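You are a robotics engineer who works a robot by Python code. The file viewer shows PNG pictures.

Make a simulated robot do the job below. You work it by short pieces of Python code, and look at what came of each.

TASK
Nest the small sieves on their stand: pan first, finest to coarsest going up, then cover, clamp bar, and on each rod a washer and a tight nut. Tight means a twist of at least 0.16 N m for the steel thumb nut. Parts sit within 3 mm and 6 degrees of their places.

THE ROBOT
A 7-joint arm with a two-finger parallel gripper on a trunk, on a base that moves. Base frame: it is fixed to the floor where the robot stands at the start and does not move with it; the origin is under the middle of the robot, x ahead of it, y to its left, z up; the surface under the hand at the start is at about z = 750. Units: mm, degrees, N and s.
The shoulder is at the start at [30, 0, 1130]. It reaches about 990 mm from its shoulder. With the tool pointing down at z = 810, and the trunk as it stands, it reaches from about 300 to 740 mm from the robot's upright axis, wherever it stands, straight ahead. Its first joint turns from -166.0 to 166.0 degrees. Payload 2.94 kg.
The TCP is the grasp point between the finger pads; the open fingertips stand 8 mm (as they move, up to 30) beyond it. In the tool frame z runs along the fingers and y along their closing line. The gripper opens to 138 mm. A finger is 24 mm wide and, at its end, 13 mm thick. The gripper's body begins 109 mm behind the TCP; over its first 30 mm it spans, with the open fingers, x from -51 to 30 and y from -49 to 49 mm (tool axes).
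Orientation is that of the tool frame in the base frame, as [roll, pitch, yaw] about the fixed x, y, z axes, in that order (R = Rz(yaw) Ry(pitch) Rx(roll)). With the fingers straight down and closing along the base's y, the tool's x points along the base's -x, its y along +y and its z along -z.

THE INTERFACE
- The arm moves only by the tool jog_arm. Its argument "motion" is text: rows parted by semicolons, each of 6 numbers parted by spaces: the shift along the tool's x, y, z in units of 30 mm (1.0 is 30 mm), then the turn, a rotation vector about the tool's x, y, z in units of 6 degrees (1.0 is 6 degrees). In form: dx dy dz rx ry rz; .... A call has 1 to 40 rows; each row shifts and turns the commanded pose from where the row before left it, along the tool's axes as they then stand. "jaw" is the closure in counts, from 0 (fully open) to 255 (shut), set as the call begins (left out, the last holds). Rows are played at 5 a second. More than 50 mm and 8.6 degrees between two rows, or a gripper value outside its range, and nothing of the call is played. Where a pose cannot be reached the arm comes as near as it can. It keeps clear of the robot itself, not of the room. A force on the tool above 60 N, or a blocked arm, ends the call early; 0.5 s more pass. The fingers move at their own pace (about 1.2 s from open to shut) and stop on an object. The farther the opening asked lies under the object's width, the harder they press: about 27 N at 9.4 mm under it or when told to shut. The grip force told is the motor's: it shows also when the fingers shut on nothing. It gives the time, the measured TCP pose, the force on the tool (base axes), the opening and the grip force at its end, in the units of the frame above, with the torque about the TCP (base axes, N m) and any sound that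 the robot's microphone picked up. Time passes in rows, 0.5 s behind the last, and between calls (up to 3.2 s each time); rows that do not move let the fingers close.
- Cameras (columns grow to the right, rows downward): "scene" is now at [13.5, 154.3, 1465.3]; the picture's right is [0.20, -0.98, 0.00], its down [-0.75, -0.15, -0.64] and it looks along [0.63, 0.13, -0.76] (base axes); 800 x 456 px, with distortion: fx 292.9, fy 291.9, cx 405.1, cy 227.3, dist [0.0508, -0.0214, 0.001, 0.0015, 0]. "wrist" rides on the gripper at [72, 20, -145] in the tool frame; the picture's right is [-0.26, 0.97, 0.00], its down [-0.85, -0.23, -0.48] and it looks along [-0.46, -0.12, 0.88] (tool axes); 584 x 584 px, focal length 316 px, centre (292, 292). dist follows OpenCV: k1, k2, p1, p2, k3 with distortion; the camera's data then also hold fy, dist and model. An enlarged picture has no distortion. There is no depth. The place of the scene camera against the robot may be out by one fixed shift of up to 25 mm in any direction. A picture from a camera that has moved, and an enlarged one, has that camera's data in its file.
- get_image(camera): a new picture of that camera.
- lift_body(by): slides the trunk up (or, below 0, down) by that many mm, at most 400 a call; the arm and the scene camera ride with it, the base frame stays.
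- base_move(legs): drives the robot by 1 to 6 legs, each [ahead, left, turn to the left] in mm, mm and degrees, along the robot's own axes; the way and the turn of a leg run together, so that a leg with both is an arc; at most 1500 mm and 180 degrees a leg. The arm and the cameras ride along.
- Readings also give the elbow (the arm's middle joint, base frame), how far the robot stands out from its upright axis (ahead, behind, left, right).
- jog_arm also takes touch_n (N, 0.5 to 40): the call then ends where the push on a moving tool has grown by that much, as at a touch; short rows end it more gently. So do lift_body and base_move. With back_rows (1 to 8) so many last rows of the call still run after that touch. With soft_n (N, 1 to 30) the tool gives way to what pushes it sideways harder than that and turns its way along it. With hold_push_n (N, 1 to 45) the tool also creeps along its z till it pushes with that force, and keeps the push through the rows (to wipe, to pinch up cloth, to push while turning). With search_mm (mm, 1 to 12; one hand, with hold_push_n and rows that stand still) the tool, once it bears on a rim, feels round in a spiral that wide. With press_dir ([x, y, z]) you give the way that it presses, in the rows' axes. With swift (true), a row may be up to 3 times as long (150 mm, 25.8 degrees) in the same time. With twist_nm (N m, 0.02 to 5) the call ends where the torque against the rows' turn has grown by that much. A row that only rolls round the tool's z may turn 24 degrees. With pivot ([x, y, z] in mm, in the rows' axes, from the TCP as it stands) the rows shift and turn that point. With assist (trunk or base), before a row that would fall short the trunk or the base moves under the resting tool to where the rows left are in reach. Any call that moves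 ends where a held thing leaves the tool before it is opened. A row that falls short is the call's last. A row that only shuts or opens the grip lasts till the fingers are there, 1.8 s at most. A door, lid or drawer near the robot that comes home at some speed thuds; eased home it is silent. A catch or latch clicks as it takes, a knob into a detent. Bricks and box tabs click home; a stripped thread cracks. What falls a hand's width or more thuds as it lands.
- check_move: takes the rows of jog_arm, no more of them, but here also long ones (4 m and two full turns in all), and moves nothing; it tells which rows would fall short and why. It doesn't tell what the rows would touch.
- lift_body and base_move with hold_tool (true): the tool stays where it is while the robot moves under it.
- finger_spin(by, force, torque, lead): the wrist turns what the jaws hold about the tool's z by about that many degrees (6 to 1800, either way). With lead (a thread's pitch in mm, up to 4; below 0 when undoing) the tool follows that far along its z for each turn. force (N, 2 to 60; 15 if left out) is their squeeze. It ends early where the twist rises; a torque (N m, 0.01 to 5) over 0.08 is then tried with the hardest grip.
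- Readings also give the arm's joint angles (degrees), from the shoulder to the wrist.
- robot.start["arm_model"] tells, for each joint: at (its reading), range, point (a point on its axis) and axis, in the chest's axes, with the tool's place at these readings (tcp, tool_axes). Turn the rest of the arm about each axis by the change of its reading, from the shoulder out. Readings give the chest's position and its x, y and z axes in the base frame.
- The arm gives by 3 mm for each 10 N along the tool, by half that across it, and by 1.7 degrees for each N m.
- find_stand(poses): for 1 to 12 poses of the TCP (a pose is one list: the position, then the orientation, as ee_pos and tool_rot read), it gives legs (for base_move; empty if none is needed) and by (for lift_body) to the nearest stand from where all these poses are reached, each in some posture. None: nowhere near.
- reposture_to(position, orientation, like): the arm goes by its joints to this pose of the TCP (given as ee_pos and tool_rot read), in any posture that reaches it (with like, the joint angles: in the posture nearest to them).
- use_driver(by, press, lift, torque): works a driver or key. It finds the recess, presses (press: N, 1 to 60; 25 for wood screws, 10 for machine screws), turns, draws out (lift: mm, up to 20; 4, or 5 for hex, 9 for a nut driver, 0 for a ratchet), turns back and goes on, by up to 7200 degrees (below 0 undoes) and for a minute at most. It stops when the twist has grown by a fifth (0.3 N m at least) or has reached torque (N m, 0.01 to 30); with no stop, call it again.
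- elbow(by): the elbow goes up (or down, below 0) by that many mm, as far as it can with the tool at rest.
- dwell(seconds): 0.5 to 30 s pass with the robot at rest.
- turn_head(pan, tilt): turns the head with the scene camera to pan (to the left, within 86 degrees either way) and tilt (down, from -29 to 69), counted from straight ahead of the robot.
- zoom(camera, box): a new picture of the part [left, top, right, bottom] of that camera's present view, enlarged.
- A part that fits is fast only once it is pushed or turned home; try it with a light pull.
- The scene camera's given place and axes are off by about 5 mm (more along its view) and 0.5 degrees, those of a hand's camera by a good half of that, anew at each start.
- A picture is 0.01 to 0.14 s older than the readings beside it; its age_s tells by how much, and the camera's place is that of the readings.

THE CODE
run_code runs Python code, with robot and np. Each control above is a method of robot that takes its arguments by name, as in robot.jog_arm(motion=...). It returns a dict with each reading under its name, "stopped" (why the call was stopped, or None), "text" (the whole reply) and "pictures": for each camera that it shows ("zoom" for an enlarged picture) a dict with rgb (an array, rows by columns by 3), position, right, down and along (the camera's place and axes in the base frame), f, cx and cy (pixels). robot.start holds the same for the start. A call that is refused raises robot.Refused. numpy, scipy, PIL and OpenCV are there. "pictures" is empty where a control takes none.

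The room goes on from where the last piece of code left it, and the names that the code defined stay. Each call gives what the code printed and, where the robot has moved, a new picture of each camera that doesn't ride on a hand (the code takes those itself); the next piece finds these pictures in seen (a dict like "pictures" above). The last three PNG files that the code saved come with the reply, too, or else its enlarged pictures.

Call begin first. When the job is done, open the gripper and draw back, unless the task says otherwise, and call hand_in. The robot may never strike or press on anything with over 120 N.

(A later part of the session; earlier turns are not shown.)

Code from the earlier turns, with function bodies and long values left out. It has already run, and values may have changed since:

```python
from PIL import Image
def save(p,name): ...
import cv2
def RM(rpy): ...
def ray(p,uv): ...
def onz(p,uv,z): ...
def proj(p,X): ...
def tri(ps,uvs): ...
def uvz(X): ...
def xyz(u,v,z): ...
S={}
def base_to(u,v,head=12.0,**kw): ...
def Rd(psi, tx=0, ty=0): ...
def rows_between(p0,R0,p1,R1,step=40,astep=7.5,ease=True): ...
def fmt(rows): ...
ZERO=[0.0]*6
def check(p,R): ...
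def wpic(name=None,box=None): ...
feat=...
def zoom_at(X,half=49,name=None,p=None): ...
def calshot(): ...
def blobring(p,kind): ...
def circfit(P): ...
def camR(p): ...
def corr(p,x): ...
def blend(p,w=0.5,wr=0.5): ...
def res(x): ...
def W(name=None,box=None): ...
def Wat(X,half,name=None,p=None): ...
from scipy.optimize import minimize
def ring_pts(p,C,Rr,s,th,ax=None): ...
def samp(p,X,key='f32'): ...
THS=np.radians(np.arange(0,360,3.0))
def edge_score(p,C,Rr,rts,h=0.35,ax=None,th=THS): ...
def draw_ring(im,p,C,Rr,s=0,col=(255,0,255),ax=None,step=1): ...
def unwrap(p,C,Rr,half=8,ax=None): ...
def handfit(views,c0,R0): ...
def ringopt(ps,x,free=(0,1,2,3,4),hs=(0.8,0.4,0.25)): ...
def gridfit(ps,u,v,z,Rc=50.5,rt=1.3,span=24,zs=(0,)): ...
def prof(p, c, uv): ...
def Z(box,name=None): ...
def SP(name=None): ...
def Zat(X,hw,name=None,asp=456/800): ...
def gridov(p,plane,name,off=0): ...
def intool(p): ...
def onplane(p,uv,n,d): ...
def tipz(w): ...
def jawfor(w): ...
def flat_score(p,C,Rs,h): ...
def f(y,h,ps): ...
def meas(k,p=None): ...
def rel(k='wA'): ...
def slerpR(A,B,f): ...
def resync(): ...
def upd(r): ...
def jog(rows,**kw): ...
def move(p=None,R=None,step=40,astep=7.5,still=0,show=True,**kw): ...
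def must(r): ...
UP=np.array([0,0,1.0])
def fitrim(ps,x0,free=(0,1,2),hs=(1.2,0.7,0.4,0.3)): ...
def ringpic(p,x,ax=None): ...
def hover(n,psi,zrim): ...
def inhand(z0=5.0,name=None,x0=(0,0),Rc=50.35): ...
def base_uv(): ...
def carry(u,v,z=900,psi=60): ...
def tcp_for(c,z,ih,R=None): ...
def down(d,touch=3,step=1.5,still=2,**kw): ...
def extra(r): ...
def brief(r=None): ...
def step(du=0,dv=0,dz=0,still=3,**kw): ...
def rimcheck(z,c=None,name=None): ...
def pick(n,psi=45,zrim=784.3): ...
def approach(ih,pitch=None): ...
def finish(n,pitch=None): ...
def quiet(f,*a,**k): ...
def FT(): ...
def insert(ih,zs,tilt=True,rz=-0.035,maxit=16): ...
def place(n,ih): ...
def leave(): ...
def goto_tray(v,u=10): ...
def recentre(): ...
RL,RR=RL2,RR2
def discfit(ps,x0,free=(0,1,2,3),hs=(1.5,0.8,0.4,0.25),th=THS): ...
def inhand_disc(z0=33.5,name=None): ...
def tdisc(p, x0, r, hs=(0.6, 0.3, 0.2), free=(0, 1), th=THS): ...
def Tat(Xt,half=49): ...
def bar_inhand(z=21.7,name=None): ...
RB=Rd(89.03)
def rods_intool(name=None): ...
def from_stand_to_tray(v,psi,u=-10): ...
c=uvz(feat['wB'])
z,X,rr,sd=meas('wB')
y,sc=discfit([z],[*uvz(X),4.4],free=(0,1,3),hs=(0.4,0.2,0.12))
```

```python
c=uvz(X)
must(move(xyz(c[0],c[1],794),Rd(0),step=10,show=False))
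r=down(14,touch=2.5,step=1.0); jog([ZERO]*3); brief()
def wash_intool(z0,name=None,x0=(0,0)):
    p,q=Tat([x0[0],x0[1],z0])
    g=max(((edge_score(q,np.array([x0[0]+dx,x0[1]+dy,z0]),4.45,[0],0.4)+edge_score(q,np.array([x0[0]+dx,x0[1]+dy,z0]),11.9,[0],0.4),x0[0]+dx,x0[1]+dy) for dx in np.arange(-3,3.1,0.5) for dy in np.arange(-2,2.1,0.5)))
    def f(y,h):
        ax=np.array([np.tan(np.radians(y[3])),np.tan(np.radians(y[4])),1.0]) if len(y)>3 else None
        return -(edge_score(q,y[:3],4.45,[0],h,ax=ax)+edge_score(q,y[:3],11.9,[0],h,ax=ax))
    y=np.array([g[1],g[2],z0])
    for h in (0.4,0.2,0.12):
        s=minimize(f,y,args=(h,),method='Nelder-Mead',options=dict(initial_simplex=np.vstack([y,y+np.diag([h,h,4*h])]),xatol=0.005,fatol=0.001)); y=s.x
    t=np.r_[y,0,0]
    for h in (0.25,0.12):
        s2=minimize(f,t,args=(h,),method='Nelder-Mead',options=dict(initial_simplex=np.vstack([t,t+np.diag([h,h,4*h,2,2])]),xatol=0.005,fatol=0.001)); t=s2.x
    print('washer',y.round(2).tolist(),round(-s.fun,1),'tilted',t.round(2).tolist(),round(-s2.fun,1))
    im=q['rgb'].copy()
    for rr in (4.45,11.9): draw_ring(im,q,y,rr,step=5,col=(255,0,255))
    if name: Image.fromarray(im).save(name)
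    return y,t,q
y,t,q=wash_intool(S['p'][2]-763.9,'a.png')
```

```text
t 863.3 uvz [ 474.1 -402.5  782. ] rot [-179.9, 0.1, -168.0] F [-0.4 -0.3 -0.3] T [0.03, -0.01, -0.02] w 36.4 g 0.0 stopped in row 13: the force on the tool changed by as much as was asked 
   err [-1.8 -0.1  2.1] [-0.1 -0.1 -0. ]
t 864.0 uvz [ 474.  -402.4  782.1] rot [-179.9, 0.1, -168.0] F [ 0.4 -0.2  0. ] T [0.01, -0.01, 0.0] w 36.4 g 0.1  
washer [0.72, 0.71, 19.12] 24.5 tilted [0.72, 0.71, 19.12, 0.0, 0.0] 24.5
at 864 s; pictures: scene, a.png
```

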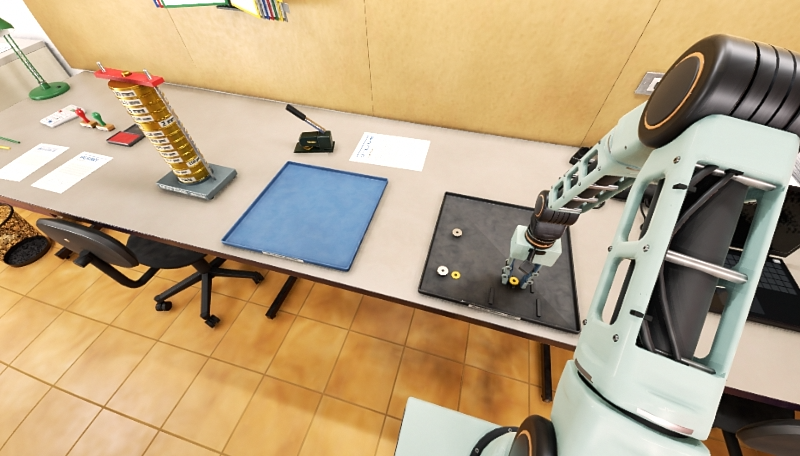

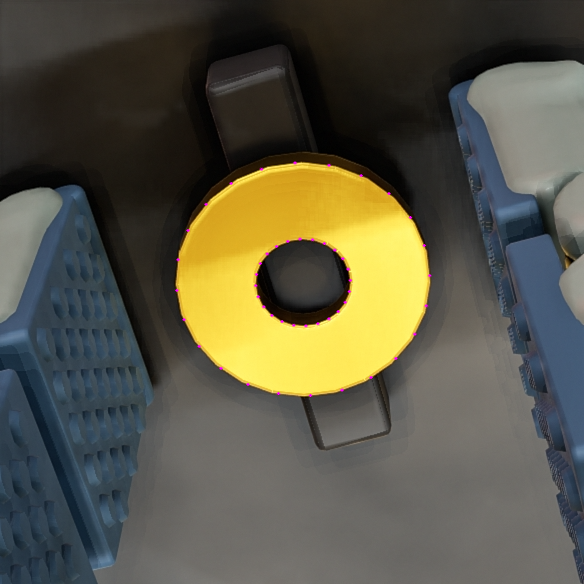

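```python
must(move(S['cp']+S['cR']@np.array([0.7,0.7,0])+UP*5,step=3,still=2,show=False))
y,t,q=wash_intool(24.1)
jog([ZERO]*2,jaw=jawfor(28)); jog([ZERO]*4,jaw=jawfor(12)); brief()
y,t,q=wash_intool(24.1)
must(move(S['cp']+UP*8,step=4,show=False))
must(move(S['cp']+UP*70,step=25,still=3))
wh,t,q=wash_intool(24.1,'a.png')
```

```text
washer [0.3, 0.23, 24.41] 24.5 tilted [0.5, 0.25, 23.95, 0.38, 0.27] 24.5
t 867.3 uvz [ 474.1 -403.5  788.9] rot [-179.9, 0.0, -168.0] F [-0.1 -0.   0.2] T [0.05, 0.01, -0.01] w 24.0 g 27.2  
washer [0.09, -0.14, 24.73] 22.5 tilted [-0.37, -0.25, 25.86, -1.46, -0.26] 22.6
t 869.7 uvz [ 474.2 -402.4  867.7] rot [-179.9, 0.0, -168.0] F [-0.2  0.   0.2] T [0.01, -0.0, 0.0] w 24.0 g 26.8  
   err [0.6 0.1 1.5] [-0.   0.1  0. ]
washer [0.07, -0.11, 24.81] 20.9 tilted [-0.5, -0.25, 26.26, -1.91, 0.75] 21.0
at 870 s; pictures: scene, a.png
```

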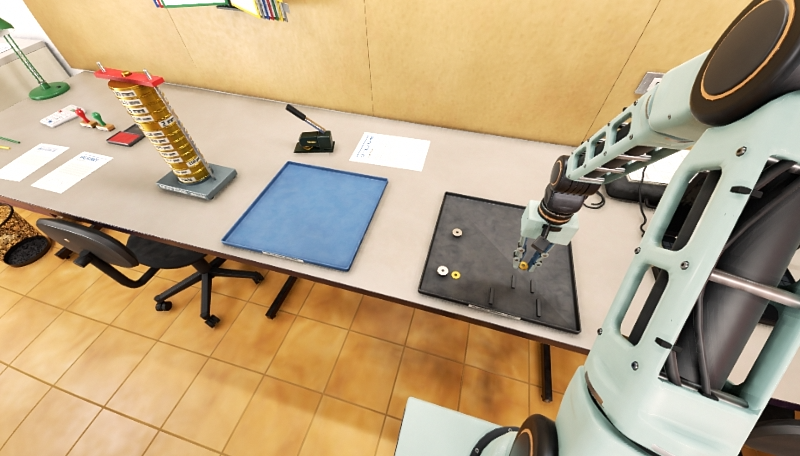

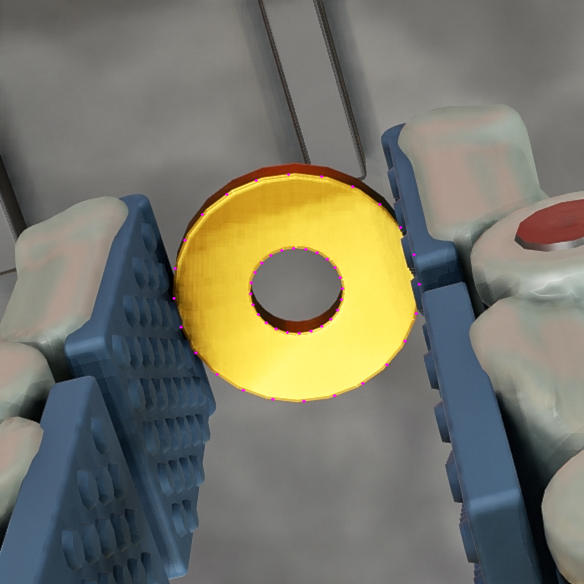

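```python
def to_stand(psi):
    carry(15,490,z=1000,psi=psi)
    upd(robot.lift_body(by=90))
    must(move(xyz(440,600,1210),Rd(psi),step=30,show=False))
def rodtop(zt,guess,name=None,th=THS,span=2.5):
    p,q=Tat([guess[0],guess[1],zt])
    g=max(((edge_score(q,np.array([guess[0]+dx,guess[1]+dy,zt]),2.85,[0],0.25,th=th),guess[0]+dx,guess[1]+dy) for dx in np.arange(-span,span+.1,0.25) for dy in np.arange(-span,span+.1,0.25)))
    y,sc=tdisc(q,[g[1],g[2],zt],2.85,hs=(0.2,0.1),th=th)
    im=q['rgb'].copy(); draw_ring(im,q,y[:3],2.85,step=6,col=(0,0,255))
    if name: Image.fromarray(im[92:492,92:492]).resize((600,600),Image.BICUBIC).save(name)
    print('rod in tool',y.round(2).tolist(),round(sc,1)); return y,p,q
def bestp():
    p=W(); q=intool(p); Rw=np.stack([p['right'],p['down'],p['along']],1); Rt=np.stack([q['right'],q['down'],q['along']],1); R=Rw@Rt.T
    return p['position']-R@q['position'],R
to_stand(20)
RW=Rd(20)
must(move(np.r_[RL[:2],1210]-RW[:,0]*20,RW,step=25,show=False))
must(move(np.r_[RL[:2],1186]-RW[:,0]*20,RW,step=8,still=3))
P,R=bestp(); g=R.T@(RL-P); print(g)
y,p,q=rodtop(g[2],g,'a.png'); wh,t,_=wash_intool(24.7)
```

```text
base [ 18.7 492.9] 12.1 None 
t 887.6 uvz [ 610.8  808.6 1185.3] rot [179.9, -0.1, -147.7] F [ 0.1 -0.  -0.7] T [0.02, 0.02, -0.02] w 24.0 g 27.2  
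   err [-0.8  1.4 -0.7] [0.1 0.1 0.3]
[20.  -1.6 36.9]
rod in tool [21.38, -1.58, 36.88, 2.85] 6.5
washer [0.3, -0.03, 24.36] 17.8 tilted [0.06, -0.12, 24.99, -0.77, -0.13] 17.8
at 888 s; pictures: scene, a.png
```

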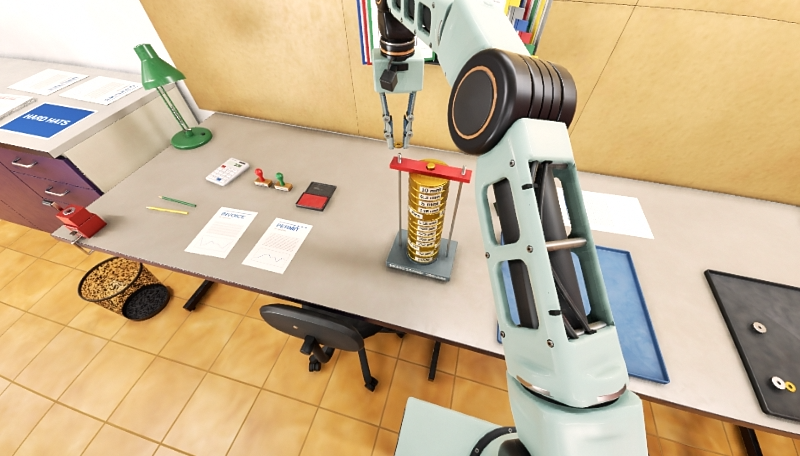

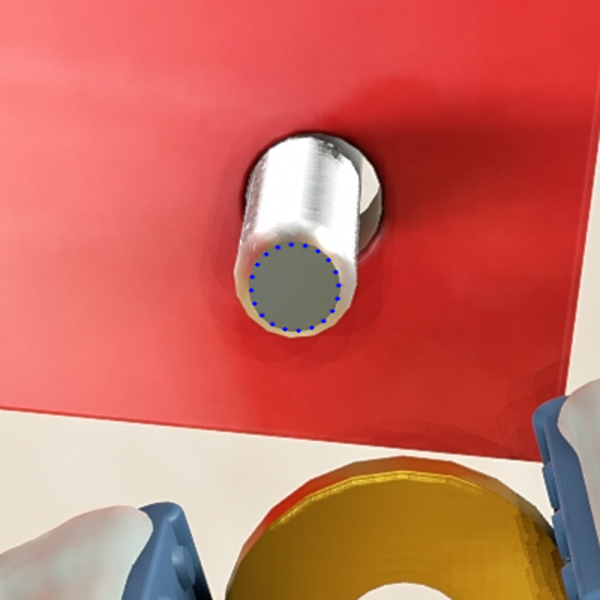

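```python
P=S['cp']+S['cR']@np.array([y[0]-0.2,y[1]+0.1,0]); P[2]=1180.5
must(move(P,RW,step=6,still=3))
P,R=bestp(); g=R.T@(RL-P); print(g)
y,p,q=rodtop(g[2],[0,0],'a.png',span=1.5)
```

```text
t 889.3 uvz [ 592.6  799.2 1180.5] rot [179.9, -0.1, -147.7] F [ 0.1 -0.5 -0.2] T [0.02, -0.0, 0.01] w 24.0 g 26.7  
   err [0.6 0.3 0. ] [0.1 0.1 0.3]
[-0.5  0.9 31.9]
rod in tool [-0.61, 0.44, 31.94, 2.85] 4.9
at 889 s; pictures: scene, a.png
```

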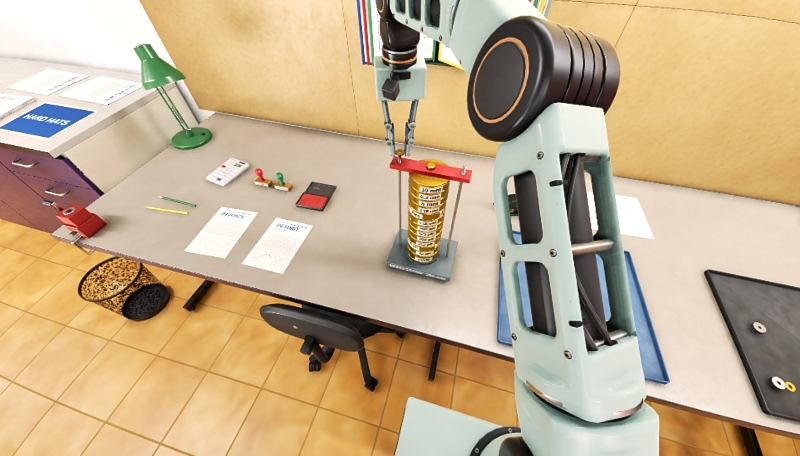

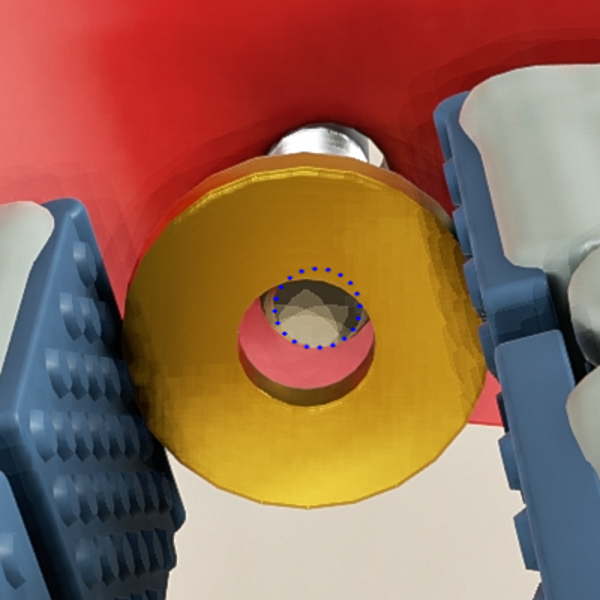

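```python
P=S['cp']+S['cR']@np.array([-0.35,0.55,0]); P[2]=1178.5
must(move(P,RW,step=2,still=3,show=False))
P,R=bestp(); g=R.T@(RL-P); print(g)
y,p,q=rodtop(g[2],[0,0],'a.png',span=1.5)
r=down(8,touch=2.5,step=0.8,still=3)
P,R=bestp(); g=R.T@(RL-P); print(g)
y,p,q=rodtop(g[2],[0,0],'b.png',span=1.5); wash_intool(24.7);
```

```text
[-0.9  0.4 29.5]
rod in tool [0.02, -0.16, 29.49, 2.85] 6.5
t 893.4 uvz [ 590.9  799.8 1171.8] rot [-179.8, -0.3, -148.1] F [-2.1  0.5  0.5] T [0.02, 0.04, -0.02] w 24.0 g 26.7  
   err [-1.2  0.3  1.3] [-0.2  0.2 -0.1]
[-0.8 -0.4 22.9]
rod in tool [-0.19, 0.0, 22.89, 2.85] 6.3
washer [0.07, -0.21, 25.09] 14.4 tilted [0.2, -0.1, 24.57, -0.23, 0.2] 14.4
at 893 s; pictures: scene, a.png, b.png
```

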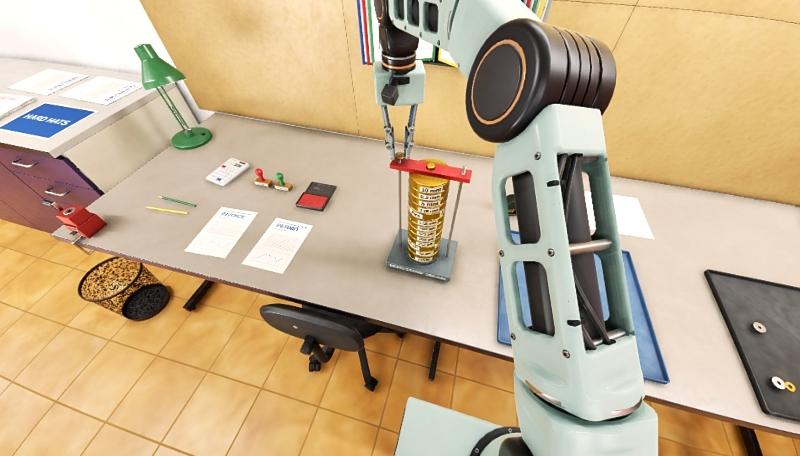

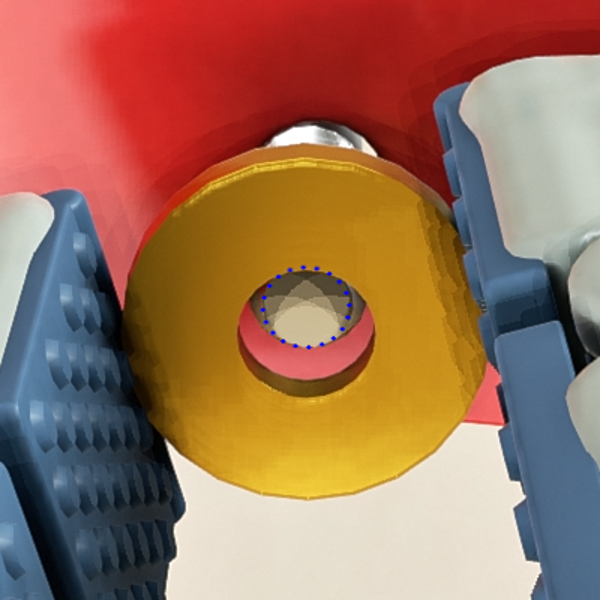

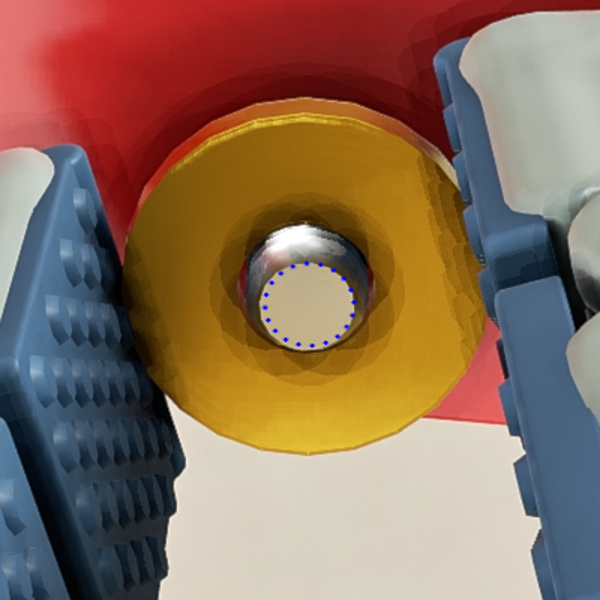

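```python
step(du=-0.4)
r=down(20,touch=4,step=1.2); jog([ZERO]*3); brief()
wash_intool(24.7,'a.png');
```

```text
t 894.3 uvz [ 590.8  799.7 1171.8] rot [-179.8, -0.2, -148.1] F [-0.5  0.6 -0.3] T [-0.03, 0.01, 0.0] w 24.0 g 27.0  
t 897.9 uvz [ 591.6  800.8 1156.2] rot [-179.8, -0.2, -148.1] F [0.4 0.1 1.3] T [-0.0, -0.02, -0.01] w 24.0 g 26.8 stopped in row 16: the force on the tool changed by as much as was asked 
   err [0.2 1.2 5.4] [-0.1  0.  -0.1]
t 898.6 uvz [ 591.6  800.8 1156.2] rot [-179.8, -0.2, -148.1] F [0.1 0.3 0.9] T [0.01, -0.01, -0.03] w 24.0 g 26.6  
washer [0.25, -0.09, 24.44] 13.9 tilted [0.24, -0.09, 24.47, -0.16, 0.29] 13.9
at 899 s; pictures: scene, a.png
```

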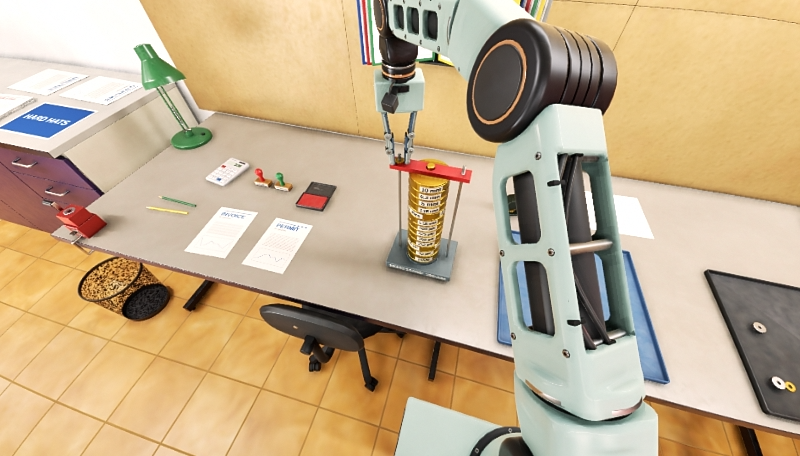

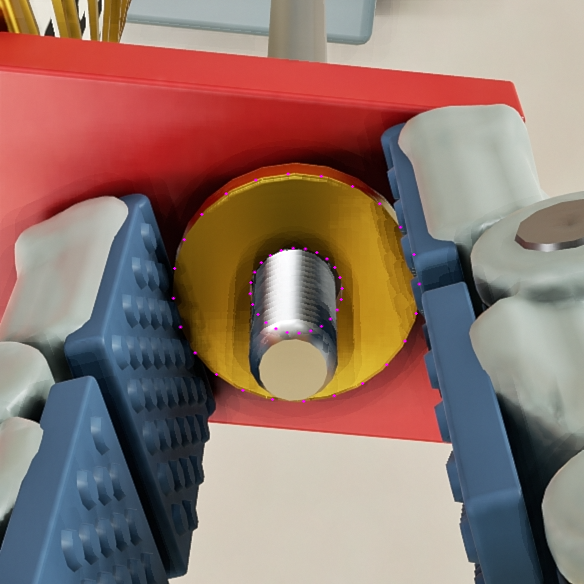

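```python
must(move(S['cp']+UP*1.0,step=2,show=False))
jog([ZERO]*4,jaw=jawfor(34)); brief()
must(move(S['cp']+UP*50,RW,step=12,still=2,show=False))
Zat(xyz(590,722,1125),50,'b.png');
p=Wat(RL-UP*20,49,'a.png')
```

```text
t 900.3 uvz [ 591.6  799.3 1156.9] rot [-179.7, -0.3, -148.0] F [-0.1 -0.2  0.1] T [-0.02, 0.0, -0.02] w 34.0 g 0.0
at 902 s; pictures: scene, b.png, a.png
```

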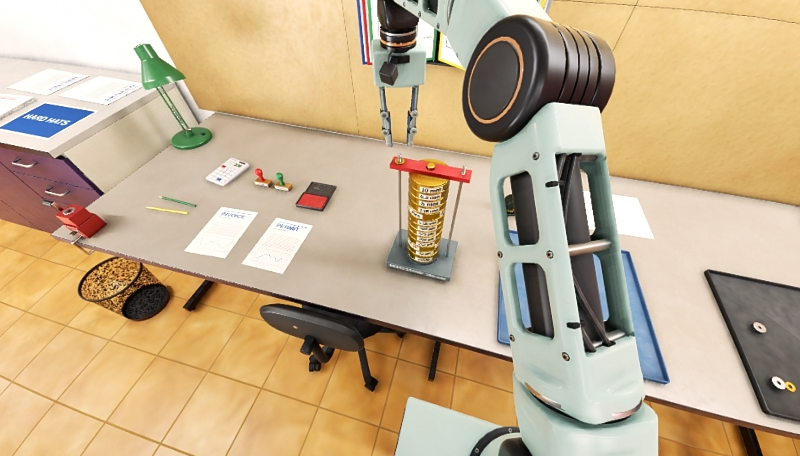

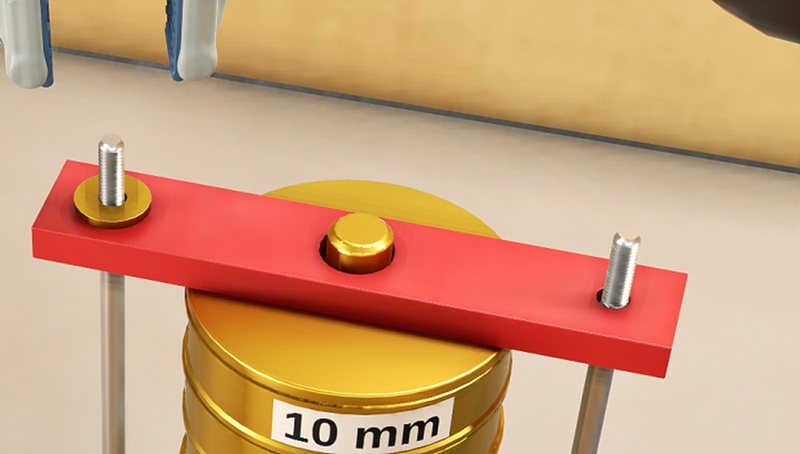

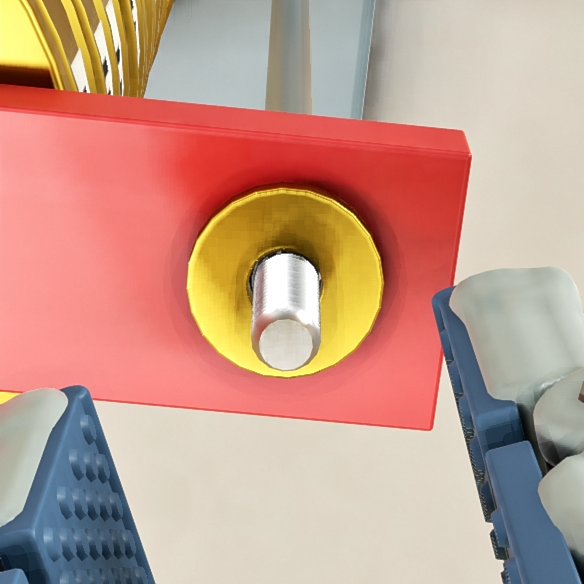

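```python
from_stand_to_tray(-250,80)
c=uvz(feat['wA']); RA=Rd(92)
must(move(xyz(c[0],c[1],815),RA,jaw=jawfor(33),still=4))
z,X,rr,sd=meas('wA'); print(uvz(X),rr,sd)
c=uvz(X)
must(move(xyz(c[0],c[1],790),RA,step=8,still=2,show=False))
y,t,q=wash_intool(S['p'][2]-756)
must(move(S['cp']+S['cR']@np.array([y[0],y[1],0])-UP*2,RA,step=2,still=2,show=False))
r=down(10,touch=2.5,step=0.8); jog([ZERO]*4); brief()
y,t,q=wash_intool(26.5,'a.png')
```

```text
base [  -9.7 -258.5] 12.4 None 
t 918.4 uvz [ 452.  -246.9  815.3] rot [179.9, -0.1, -76.0] F [ 0.2 -0.2 -0.4] T [-0.01, 0.0, 0.02] w 33.0 g 0.1  
   err [-1.4 -1.9  0.3] [-0.1  0.1 -0. ]
[ 452.5 -245.1  756.2] 11.769338914531131 0.052473528716394054
washer [-0.4, 0.44, 34.67] 24.5 tilted [-0.51, 0.41, 34.98, -0.45, -0.15] 24.5
t 923.3 uvz [ 453.6 -244.1  784.3] rot [179.9, -0.1, -76.0] F [-0.3  0.5 -0.2] T [0.02, -0.0, 0.03] w 33.0 g 0.0 stopped in row 9: the force on the tool changed by as much as was asked 
   err [1.  0.5 6.1] [-0.1  0.1 -0. ]
t 924.1 uvz [ 453.6 -244.1  784.3] rot [179.9, -0.1, -76.0] F [-0.  -0.1  0.1] T [-0.03, 0.01, 0.03] w 33.0 g 0.0  
washer [0.42, -0.19, 28.09] 24.5 tilted [0.39, -0.21, 28.23, -0.77, 0.33] 24.5
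at 924 s; pictures: scene, a.png
```

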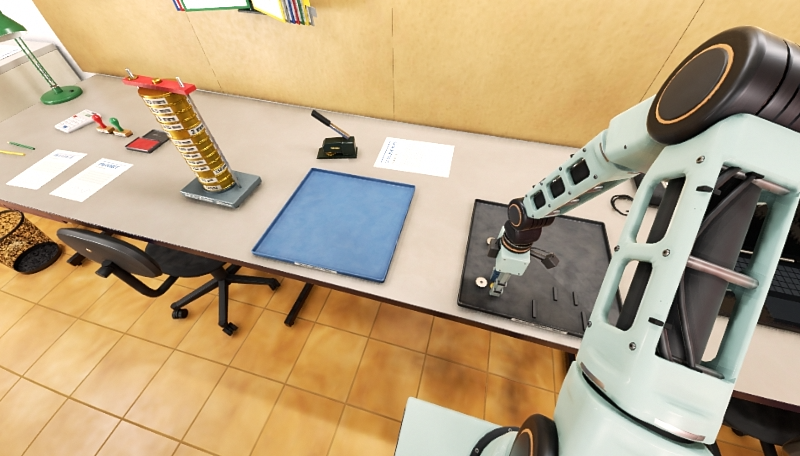

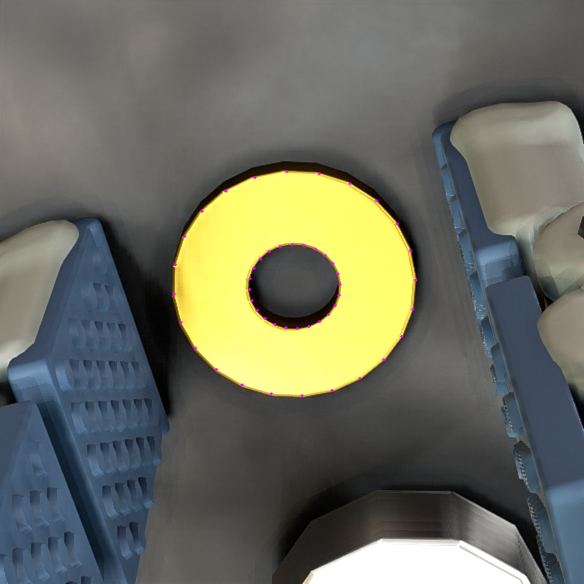

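```python
jog([ZERO]*6,hold_push_n=2.5); brief()
y,t,q=wash_intool(27.5)
jog([ZERO]*5,jaw=jawfor(27),hold_push_n=2.5); brief()
y,t,q=wash_intool(27.5)
jog([ZERO]*4,jaw=jawfor(12)); brief()
y,t,q=wash_intool(27.5)
must(move(S['cp']+UP*6,step=2,still=2,show=False)); brief()
y,t,q=wash_intool(27.5,'a.png')
```

```text
t 925.5 uvz [ 453.6 -244.1  784.2] rot [-180.0, -0.1, -76.0] F [-0.4  0.1  2.5] T [0.03, 0.03, -0.01] w 33.0 g 0.0  
washer [0.4, -0.13, 28.12] 24.5 tilted [0.26, -0.18, 28.47, -0.89, -0.26] 24.5
t 926.9 uvz [ 453.6 -244.   784. ] rot [-180.0, 0.0, -76.0] F [0.2 0.2 2.4] T [0.05, -0.01, 0.01] w 26.8 g 0.0  
washer [0.75, -0.07, 27.18] 24.1 tilted [0.8, -0.05, 27.07, 0.53, -0.47] 24.2
t 928.3 uvz [ 453.2 -244.2  783.8] rot [-180.0, 0.0, -76.0] F [-0.3  0.   2.8] T [0.02, 0.01, 0.01] w 24.0 g 25.5  
washer [0.72, -0.07, 26.81] 22.4 tilted [0.53, -0.11, 27.28, -0.39, -0.54] 22.4
t 929.6 uvz [ 453.2 -244.8  787.4] rot [-180.0, 0.0, -76.0] F [-0.  -0.4 -0. ] T [0.02, 0.02, 0.03] w 24.0 g 25.7  
washer [0.36, -0.18, 27.67] 22.2 tilted [0.14, -0.25, 28.25, -1.57, 0.23] 22.3
at 930 s; pictures: scene, a.png
```

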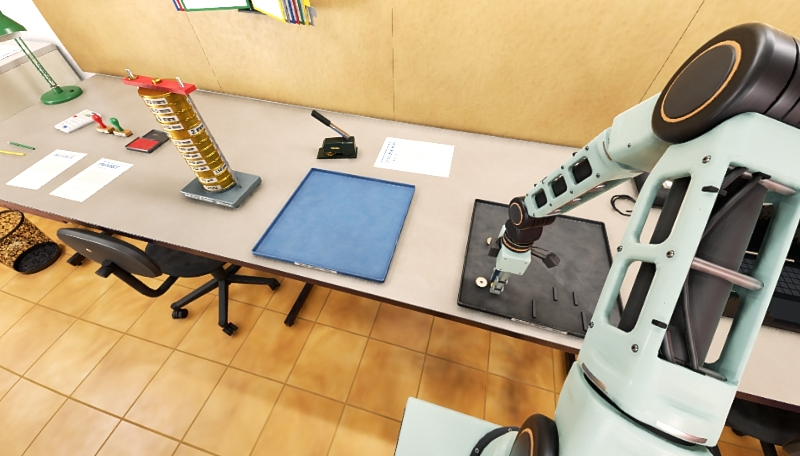

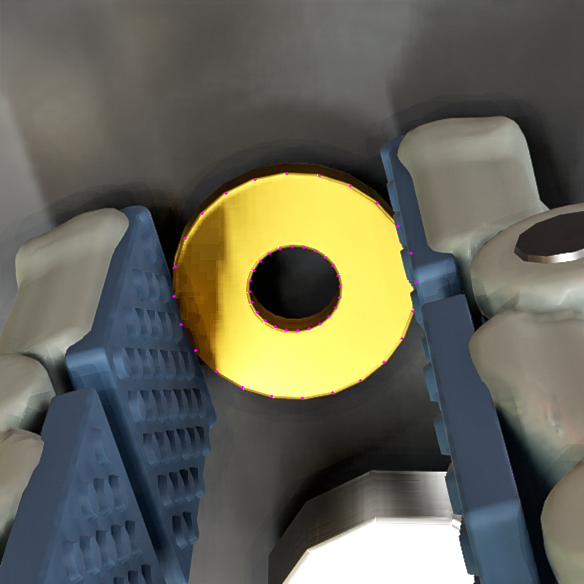

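```python
must(move(S['cp']+UP*30,step=6,still=1,show=False))
must(move(S['cp']+UP*50,step=20,still=2,show=False))
wh,t,q=wash_intool(27.5)
to_stand(20); brief()
must(move(np.r_[RR[:2],1210]-RW[:,0]*20,RW,step=25,show=False))
must(move(np.r_[RR[:2],1188]-RW[:,0]*20,RW,step=8,still=3))
P,R=bestp(); g=R.T@(RR-P); print(g)
y,p,q=rodtop(g[2],g,'a.png'); wh,t,_=wash_intool(27.5)
```

```text
washer [0.43, -0.18, 27.49] 21.3 tilted [0.68, -0.1, 26.9, 0.68, 1.02] 21.4
base [ 13.9 489.8] 12.5 None 
t 945.7 uvz [ 439.7  600.7 1210.7] rot [-180.0, -0.1, -147.9] F [-0.5 -0.3 -0.9] T [-0.02, -0.01, 0.01] w 24.0 g 26.1  
t 949.7 uvz [ 606.7  650.  1189.4] rot [180.0, 0.0, -148.0] F [ 0.   0.6 -0.1] T [0.01, -0.0, -0.02] w 24.0 g 26.0  
   err [-1.5  0.   1.4] [-0.  0.  0.]
[19.   0.2 40.6]
rod in tool [18.73, 0.65, 40.57, 2.85] 5.6
washer [0.74, -0.1, 26.76] 19.7 tilted [0.34, -0.22, 27.81, -1.39, -0.02] 19.9
at 950 s; pictures: scene, a.png
```

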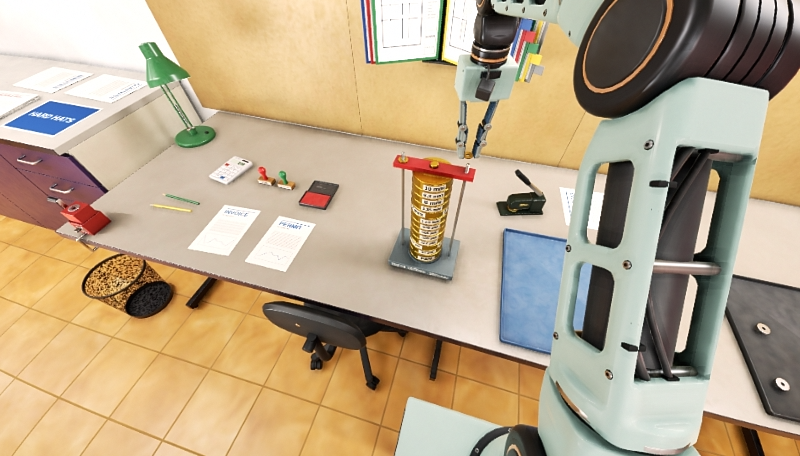

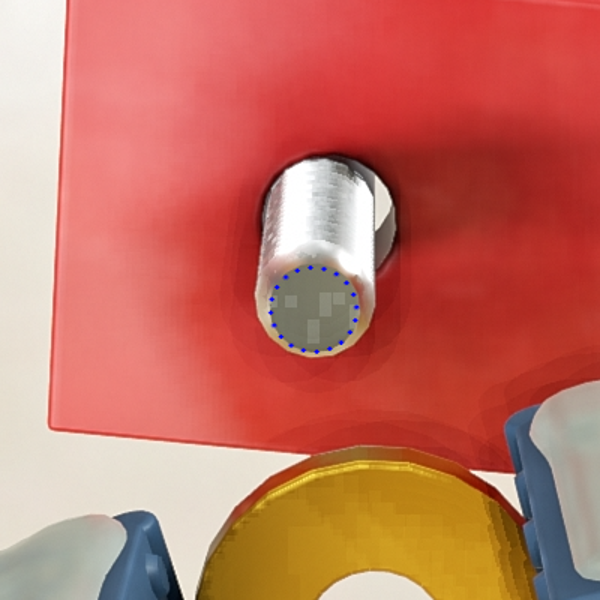

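```python
wx=np.array([0.5,-0.15])
P=S['cp']+S['cR']@np.array([y[0]-wx[0],y[1]-wx[1],0]); P[2]=1183
must(move(P,RW,step=6,still=2,show=False))
must(move(S['cp']-UP*2,RW,step=2,still=3))
P,R=bestp(); g=R.T@(RR-P); print(g)
y,p,q=rodtop(g[2],wx,'a.png',span=1.5)
```

```text
t 952.1 uvz [ 590.2  644.6 1181.3] rot [-180.0, 0.1, -147.8] F [ 0.2  0.1 -0.1] T [0.03, -0.01, 0.05] w 24.0 g 25.6  
   err [-0.1  0.4  0.2] [ 0.  -0.1  0.2]
[ 1.1 -0.9 32.7]
rod in tool [0.15, -0.34, 32.66, 2.85] 8.5
at 952 s; pictures: scene, a.png
```

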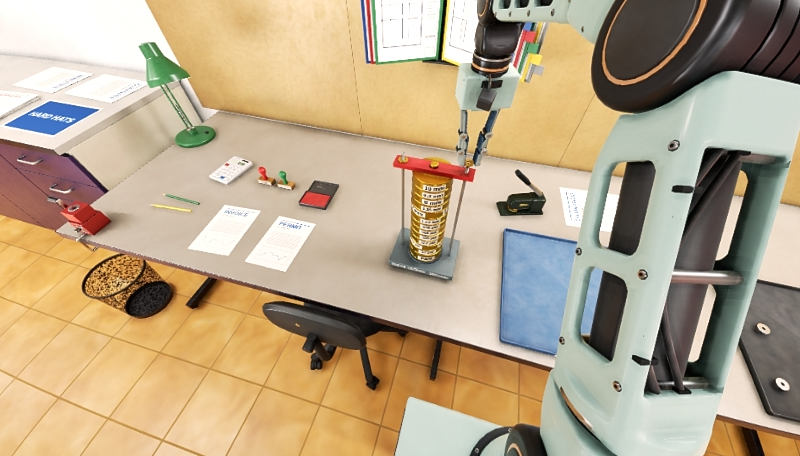

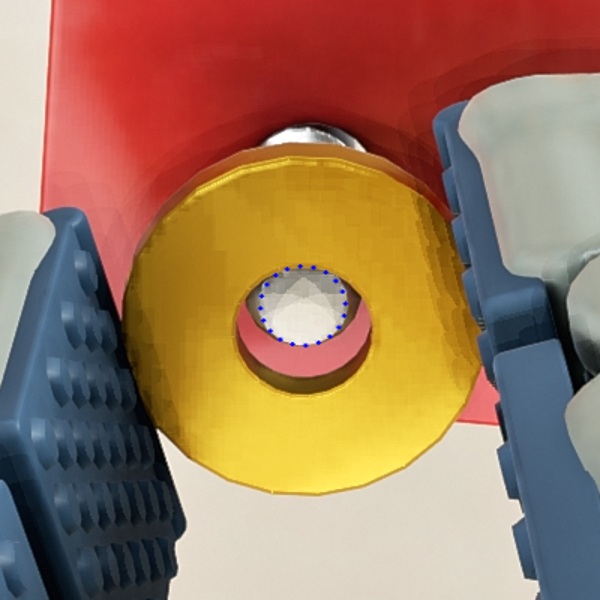

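```python
r=down(8,touch=2.5,step=0.8,still=3)
P,R=bestp(); g=R.T@(RR-P); print(g)
y,p,q=rodtop(g[2],wx,'b.png',span=1.5); wash_intool(27.3);
```

```text
t 954.9 uvz [ 589.9  644.4 1173. ] rot [-180.0, 0.1, -147.8] F [-0.2 -0.  -0.1] T [0.03, 0.05, 0.01] w 24.0 g 25.8  
   err [-0.4  0.2 -0.1] [ 0.  -0.1  0.1]
[ 1.6 -1.  24.9]
rod in tool [0.37, -0.25, 24.93, 2.85] 8.2
washer [0.58, -0.11, 27.02] 17.0 tilted [0.19, -0.18, 27.97, -0.8, -0.85] 17.1
at 955 s; pictures: scene, b.png
```

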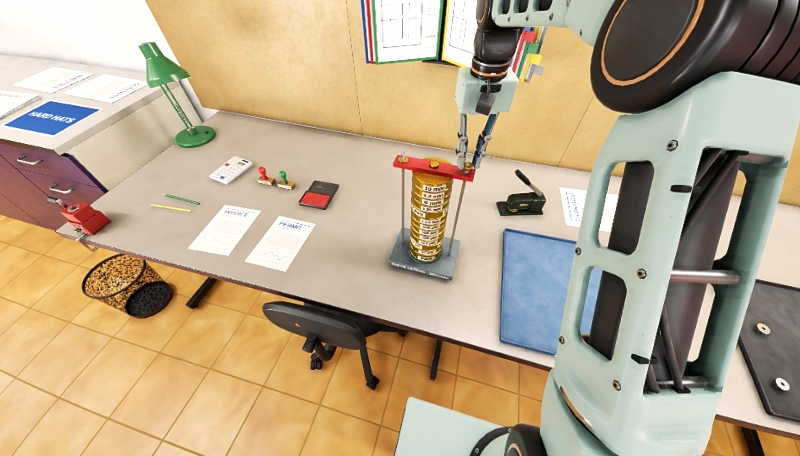

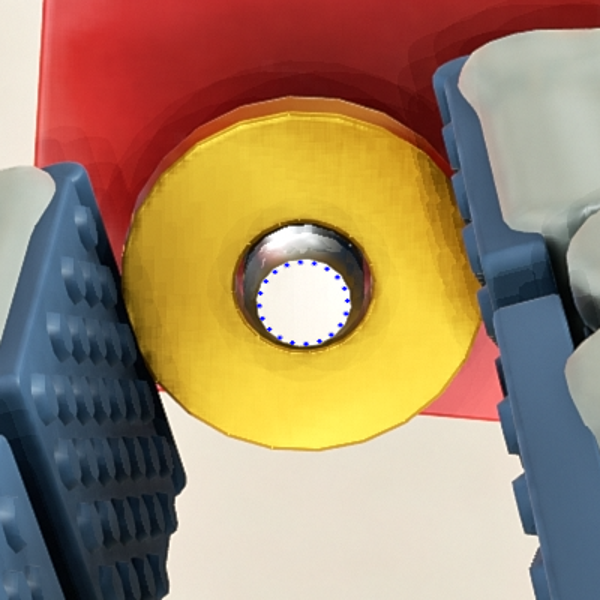

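```python
r=down(21,touch=3.5,step=1.2); jog([ZERO]*3); brief()
if S['p'][2]<1158.5:
    must(move(S['cp']+UP*1.0,step=2,show=False))
    jog([ZERO]*4,jaw=jawfor(34)); brief()
    must(move(S['cp']+UP*50,RW,step=12,still=2,show=False))
Zat(xyz(590,722,1125),50,'b.png');
```

```text
t 958.9 uvz [ 588.9  643.9 1156.5] rot [-180.0, 0.1, -147.8] F [-0.3 -0.5  0. ] T [-0.02, 0.0, 0.04] w 24.0 g 26.0 stopped in row 17: the force on the tool changed by as much as was asked 
   err [-1.2 -0.4  4.4] [ 0.  -0.1  0.1]
t 959.5 uvz [ 588.9  643.9 1156.5] rot [-180.0, 0.1, -147.8] F [0.3 0.2 0. ] T [-0.05, 0.02, 0.03] w 24.0 g 26.3  
t 961.2 uvz [ 589.6  644.4 1157. ] rot [180.0, 0.1, -148.0] F [-0.1  0.2  0.1] T [0.03, -0.01, 0.03] w 33.9 g 0.1
at 963 s; pictures: scene, b.png
```

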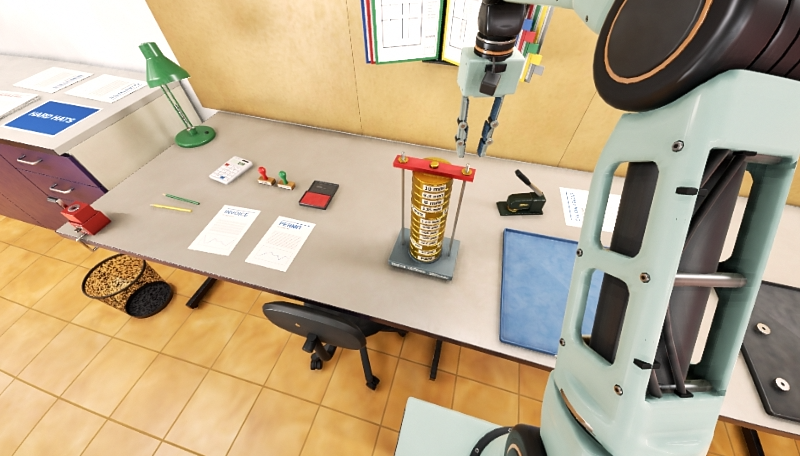

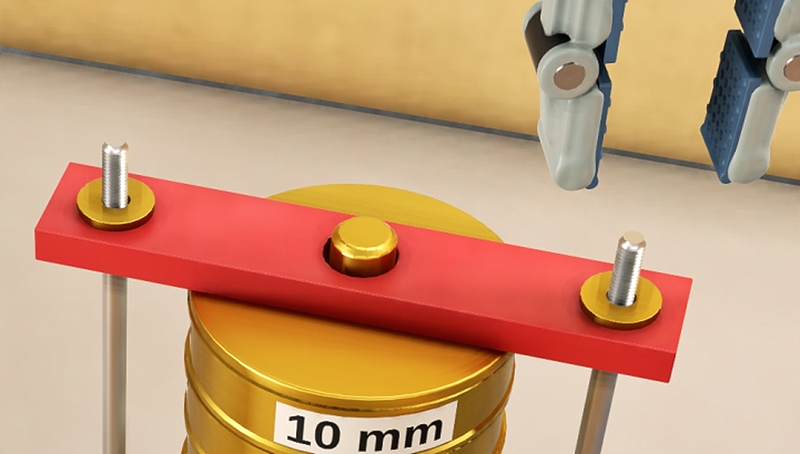

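```python
from_stand_to_tray(-230,20)
def nutmeas(k,name=None):
    z=Wat(feat[k],49); pts=blobring(z,k); P=np.array([uvz(x) for x in onz(z,pts+0.5,feat[k][2])])
    cc,rr,sd=circfit(P); d=P[:,:2]-cc; a=np.arctan2(d[:,1],d[:,0]); r=np.linalg.norm(d,axis=1)
    ph=np.degrees(np.angle(np.sum((r-r.mean())*np.exp(12j*a))))/12   # direction of a corner
    print(k,cc.round(2).tolist(),'r',round(rr,2),round(r.min(),2),round(r.max(),2),'corner dir',round(ph,1))
    if name: save(z,name)
    return cc,ph
c=uvz(feat['n1'])
must(move(xyz(c[0],c[1],825),Rd(20),jaw=jawfor(42),still=4))
cc,ph=nutmeas('n1','a.png')
```

```text
base [  -5.9 -222.7] 12.8 None 
t 978.0 uvz [ 450.9 -206.6  823.8] rot [180.0, -0.1, -148.1] F [-0.1 -0.  -0.4] T [0.02, -0.02, 0.03] w 42.0 g 0.1  
   err [ 0.8  0.4 -1.2] [-0.   0.1 -0.1]
n1 [449.49, -206.62] r 14.42 13.97 14.89 corner dir -0.4
at 978 s; pictures: scene, a.png
```

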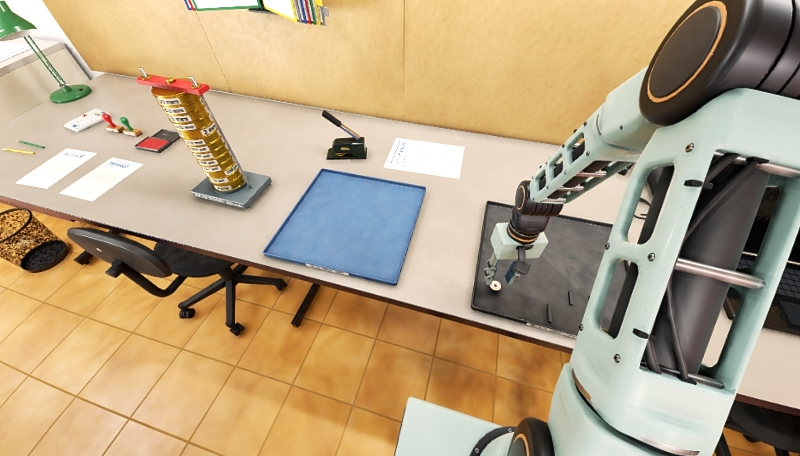

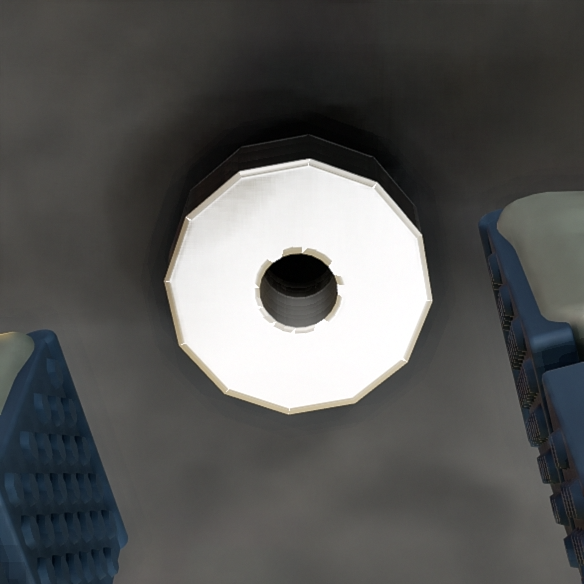

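```python
def nut_intool(z0,name=None,x0=(0,0)):
    p,q=Tat([x0[0],x0[1],z0])
    g=max(((edge_score(q,np.array([x0[0]+dx,x0[1]+dy,z0]),4.2,[0],0.5)+edge_score(q,np.array([x0[0]+dx,x0[1]+dy,z0]),14.5,[0],0.7),x0[0]+dx,x0[1]+dy) for dx in np.arange(-3,3.1,0.5) for dy in np.arange(-2,2.1,0.5)))
    def poly_score(y,h):
        a=np.radians(y[3])+np.radians(30)*np.arange(12); s=np.linspace(-3,3,7)
        n=np.stack([np.cos(a),np.sin(a),0*a],1); t=np.stack([-np.sin(a),np.cos(a),0*a],1)
        X=y[:3]+(NUTF+np.array([-h,h]))[None,None,:,None]*n[:,None,None,:]+s[None,:,None,None]*t[:,None,None,:]
        o,ok=samp(q,X); return np.sqrt(np.minimum(np.linalg.norm(o[:,:,0]-o[:,:,1],axis=-1),150)).mean()
    def f(y,h): return -(poly_score(y,h)+0.5*edge_score(q,y[:3],4.05,[0],h))
    best=None
    for a0 in (-10,0,10):
        y=np.array([g[1],g[2],z0,a0])
        for h in (0.5,0.3,0.15):
            s=minimize(f,y,args=(h,),method='Nelder-Mead',options=dict(initial_simplex=np.vstack([y,y+np.diag([h,h,4*h,4])]),xatol=0.005,fatol=0.001)); y=s.x
        if best is None or s.fun<best[0]: best=(s.fun,y)
    y=best[1]; print('nut',y.round(2).tolist(),round(-best[0],1))
    im=q['rgb'].copy(); draw_ring(im,q,y[:3],4.05,step=6)
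    for a in np.radians(y[3]+15+30*np.arange(12)):
        uv=proj(q,y[:3]+NUTF/np.cos(np.radians(15))*np.array([np.cos(a),np.sin(a),0])); cv2.circle(im,(int(uv[0]),int(uv[1])),2,(255,0,255),-1)
    if name: Image.fromarray(im).save(name)
    return y,q
NUTF=14.25
def picknut(cc,ph):
    psi=(ph+15)%30; Rn=Rd(psi)
    must(move(xyz(cc[0],cc[1],805),Rn,step=10,still=1,show=False))
    must(move(xyz(cc[0],cc[1],790),Rn,step=5,touch_n=3,still=2,show=False))
    y,q=nut_intool(S['p'][2]-768)
    must(move(S['cp']+S['cR']@np.array([y[0],y[1],0])-UP*2,Rn,step=2,still=1,show=False))
    r=down(10,touch=2.5,step=0.8); jog([ZERO]*3); brief()
    y,q=nut_intool(15.5)
    must(move(S['cp']+S['cR']@np.array([y[0],y[1],0])+UP*3.2,Rn,step=2,still=2,show=False))
    y,q=nut_intool(18.5)
    return y
y=picknut(cc,ph); y,q=nut_intool(y[2],'a.png')
```

```text
nut [2.32, 0.75, 17.28, -30.38] 17.3
t 983.5 uvz [ 447.6 -206.1  783.1] rot [-179.9, 0.3, -153.4] F [ 0.8 -1.   0.3] T [0.0, -0.03, -0.01] w 42.0 g 0.0 stopped in row 8: the force on the tool changed by as much as was asked 
   err [0.6 0.8 5.2] [-0.  -0.2 -0. ]
t 984.1 uvz [ 447.5 -206.1  783.1] rot [-179.9, 0.3, -153.4] F [ 0.2  0.3 -0.1] T [-0.04, -0.0, 0.01] w 42.0 g 0.0  
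nut [-0.01, -0.31, 12.1, -0.37] 16.9
nut [-0.22, -0.15, 14.16, -0.27] 17.2
nut [-0.2, -0.15, 14.13, -0.26] 17.2
at 985 s; pictures: scene, a.png
```

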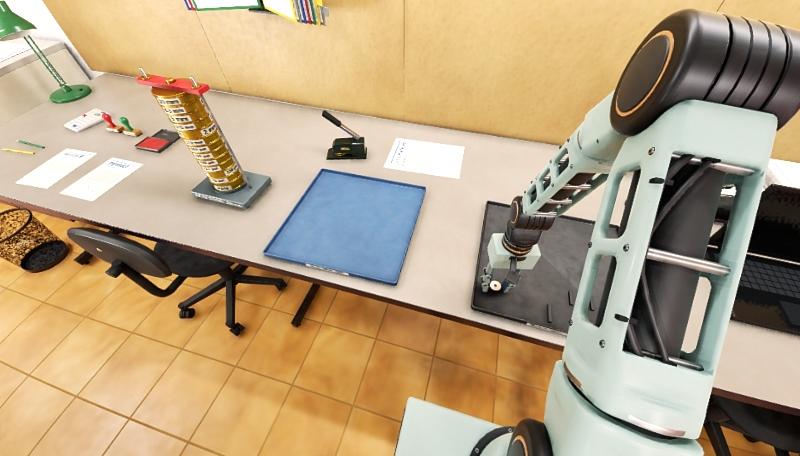

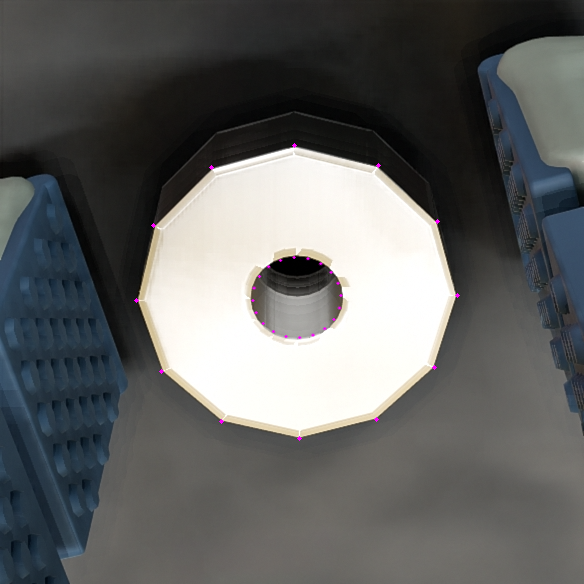

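```python
NUTF=14.49
y,q=nut_intool(17.5)
for zz in (24,27,30,33): print(zz,onz(q,proj(q,[0,0,0])*0+proj(q,y[:3]+15*np.array([np.cos(np.radians(15)),np.sin(np.radians(15)),0]))+[0,-33],zz)-np.r_[y[:2],0])
must(move(S['cp']+S['cR']@np.array([y[0],y[1]+0.15,0]),step=2,still=2,show=False))
y,q=nut_intool(17.5)
jog([ZERO]*2,jaw=jawfor(33)); jog([ZERO]*4,jaw=jawfor(15)); brief()
y,q=nut_intool(17.5)
must(move(S['cp']+UP*8,step=4,show=False))
must(move(S['cp']+UP*70,step=25,still=3))
nh,q=nut_intool(17.5,'a.png')
```

```text
nut [-1.25, -0.44, 16.59, 29.67] 15.8
24 [15.  4. 24.]
27 [14.   3.7 27. ]
30 [13.   3.5 30. ]
33 [12.   3.2 33. ]
nut [-0.36, -0.51, 16.66, -0.32] 15.6
t 988.1 uvz [ 448.4 -207.8  786.9] rot [180.0, -0.2, -153.4] F [ 0.1 -0.1  0.2] T [-0.03, -0.03, 0.02] w 27.5 g 27.1  
nut [-1.48, -0.24, 18.33, 7.35] 13.6
t 990.6 uvz [ 449.2 -207.   864.5] rot [180.0, -0.2, -153.4] F [ 0.2  0.  -0.2] T [-0.03, -0.03, 0.0] w 27.5 g 26.3  
   err [ 0.7 -0.1  0.2] [-0.  0. -0.]
nut [-1.49, -0.04, 18.34, 7.93] 13.4
at 991 s; pictures: scene, a.png
```

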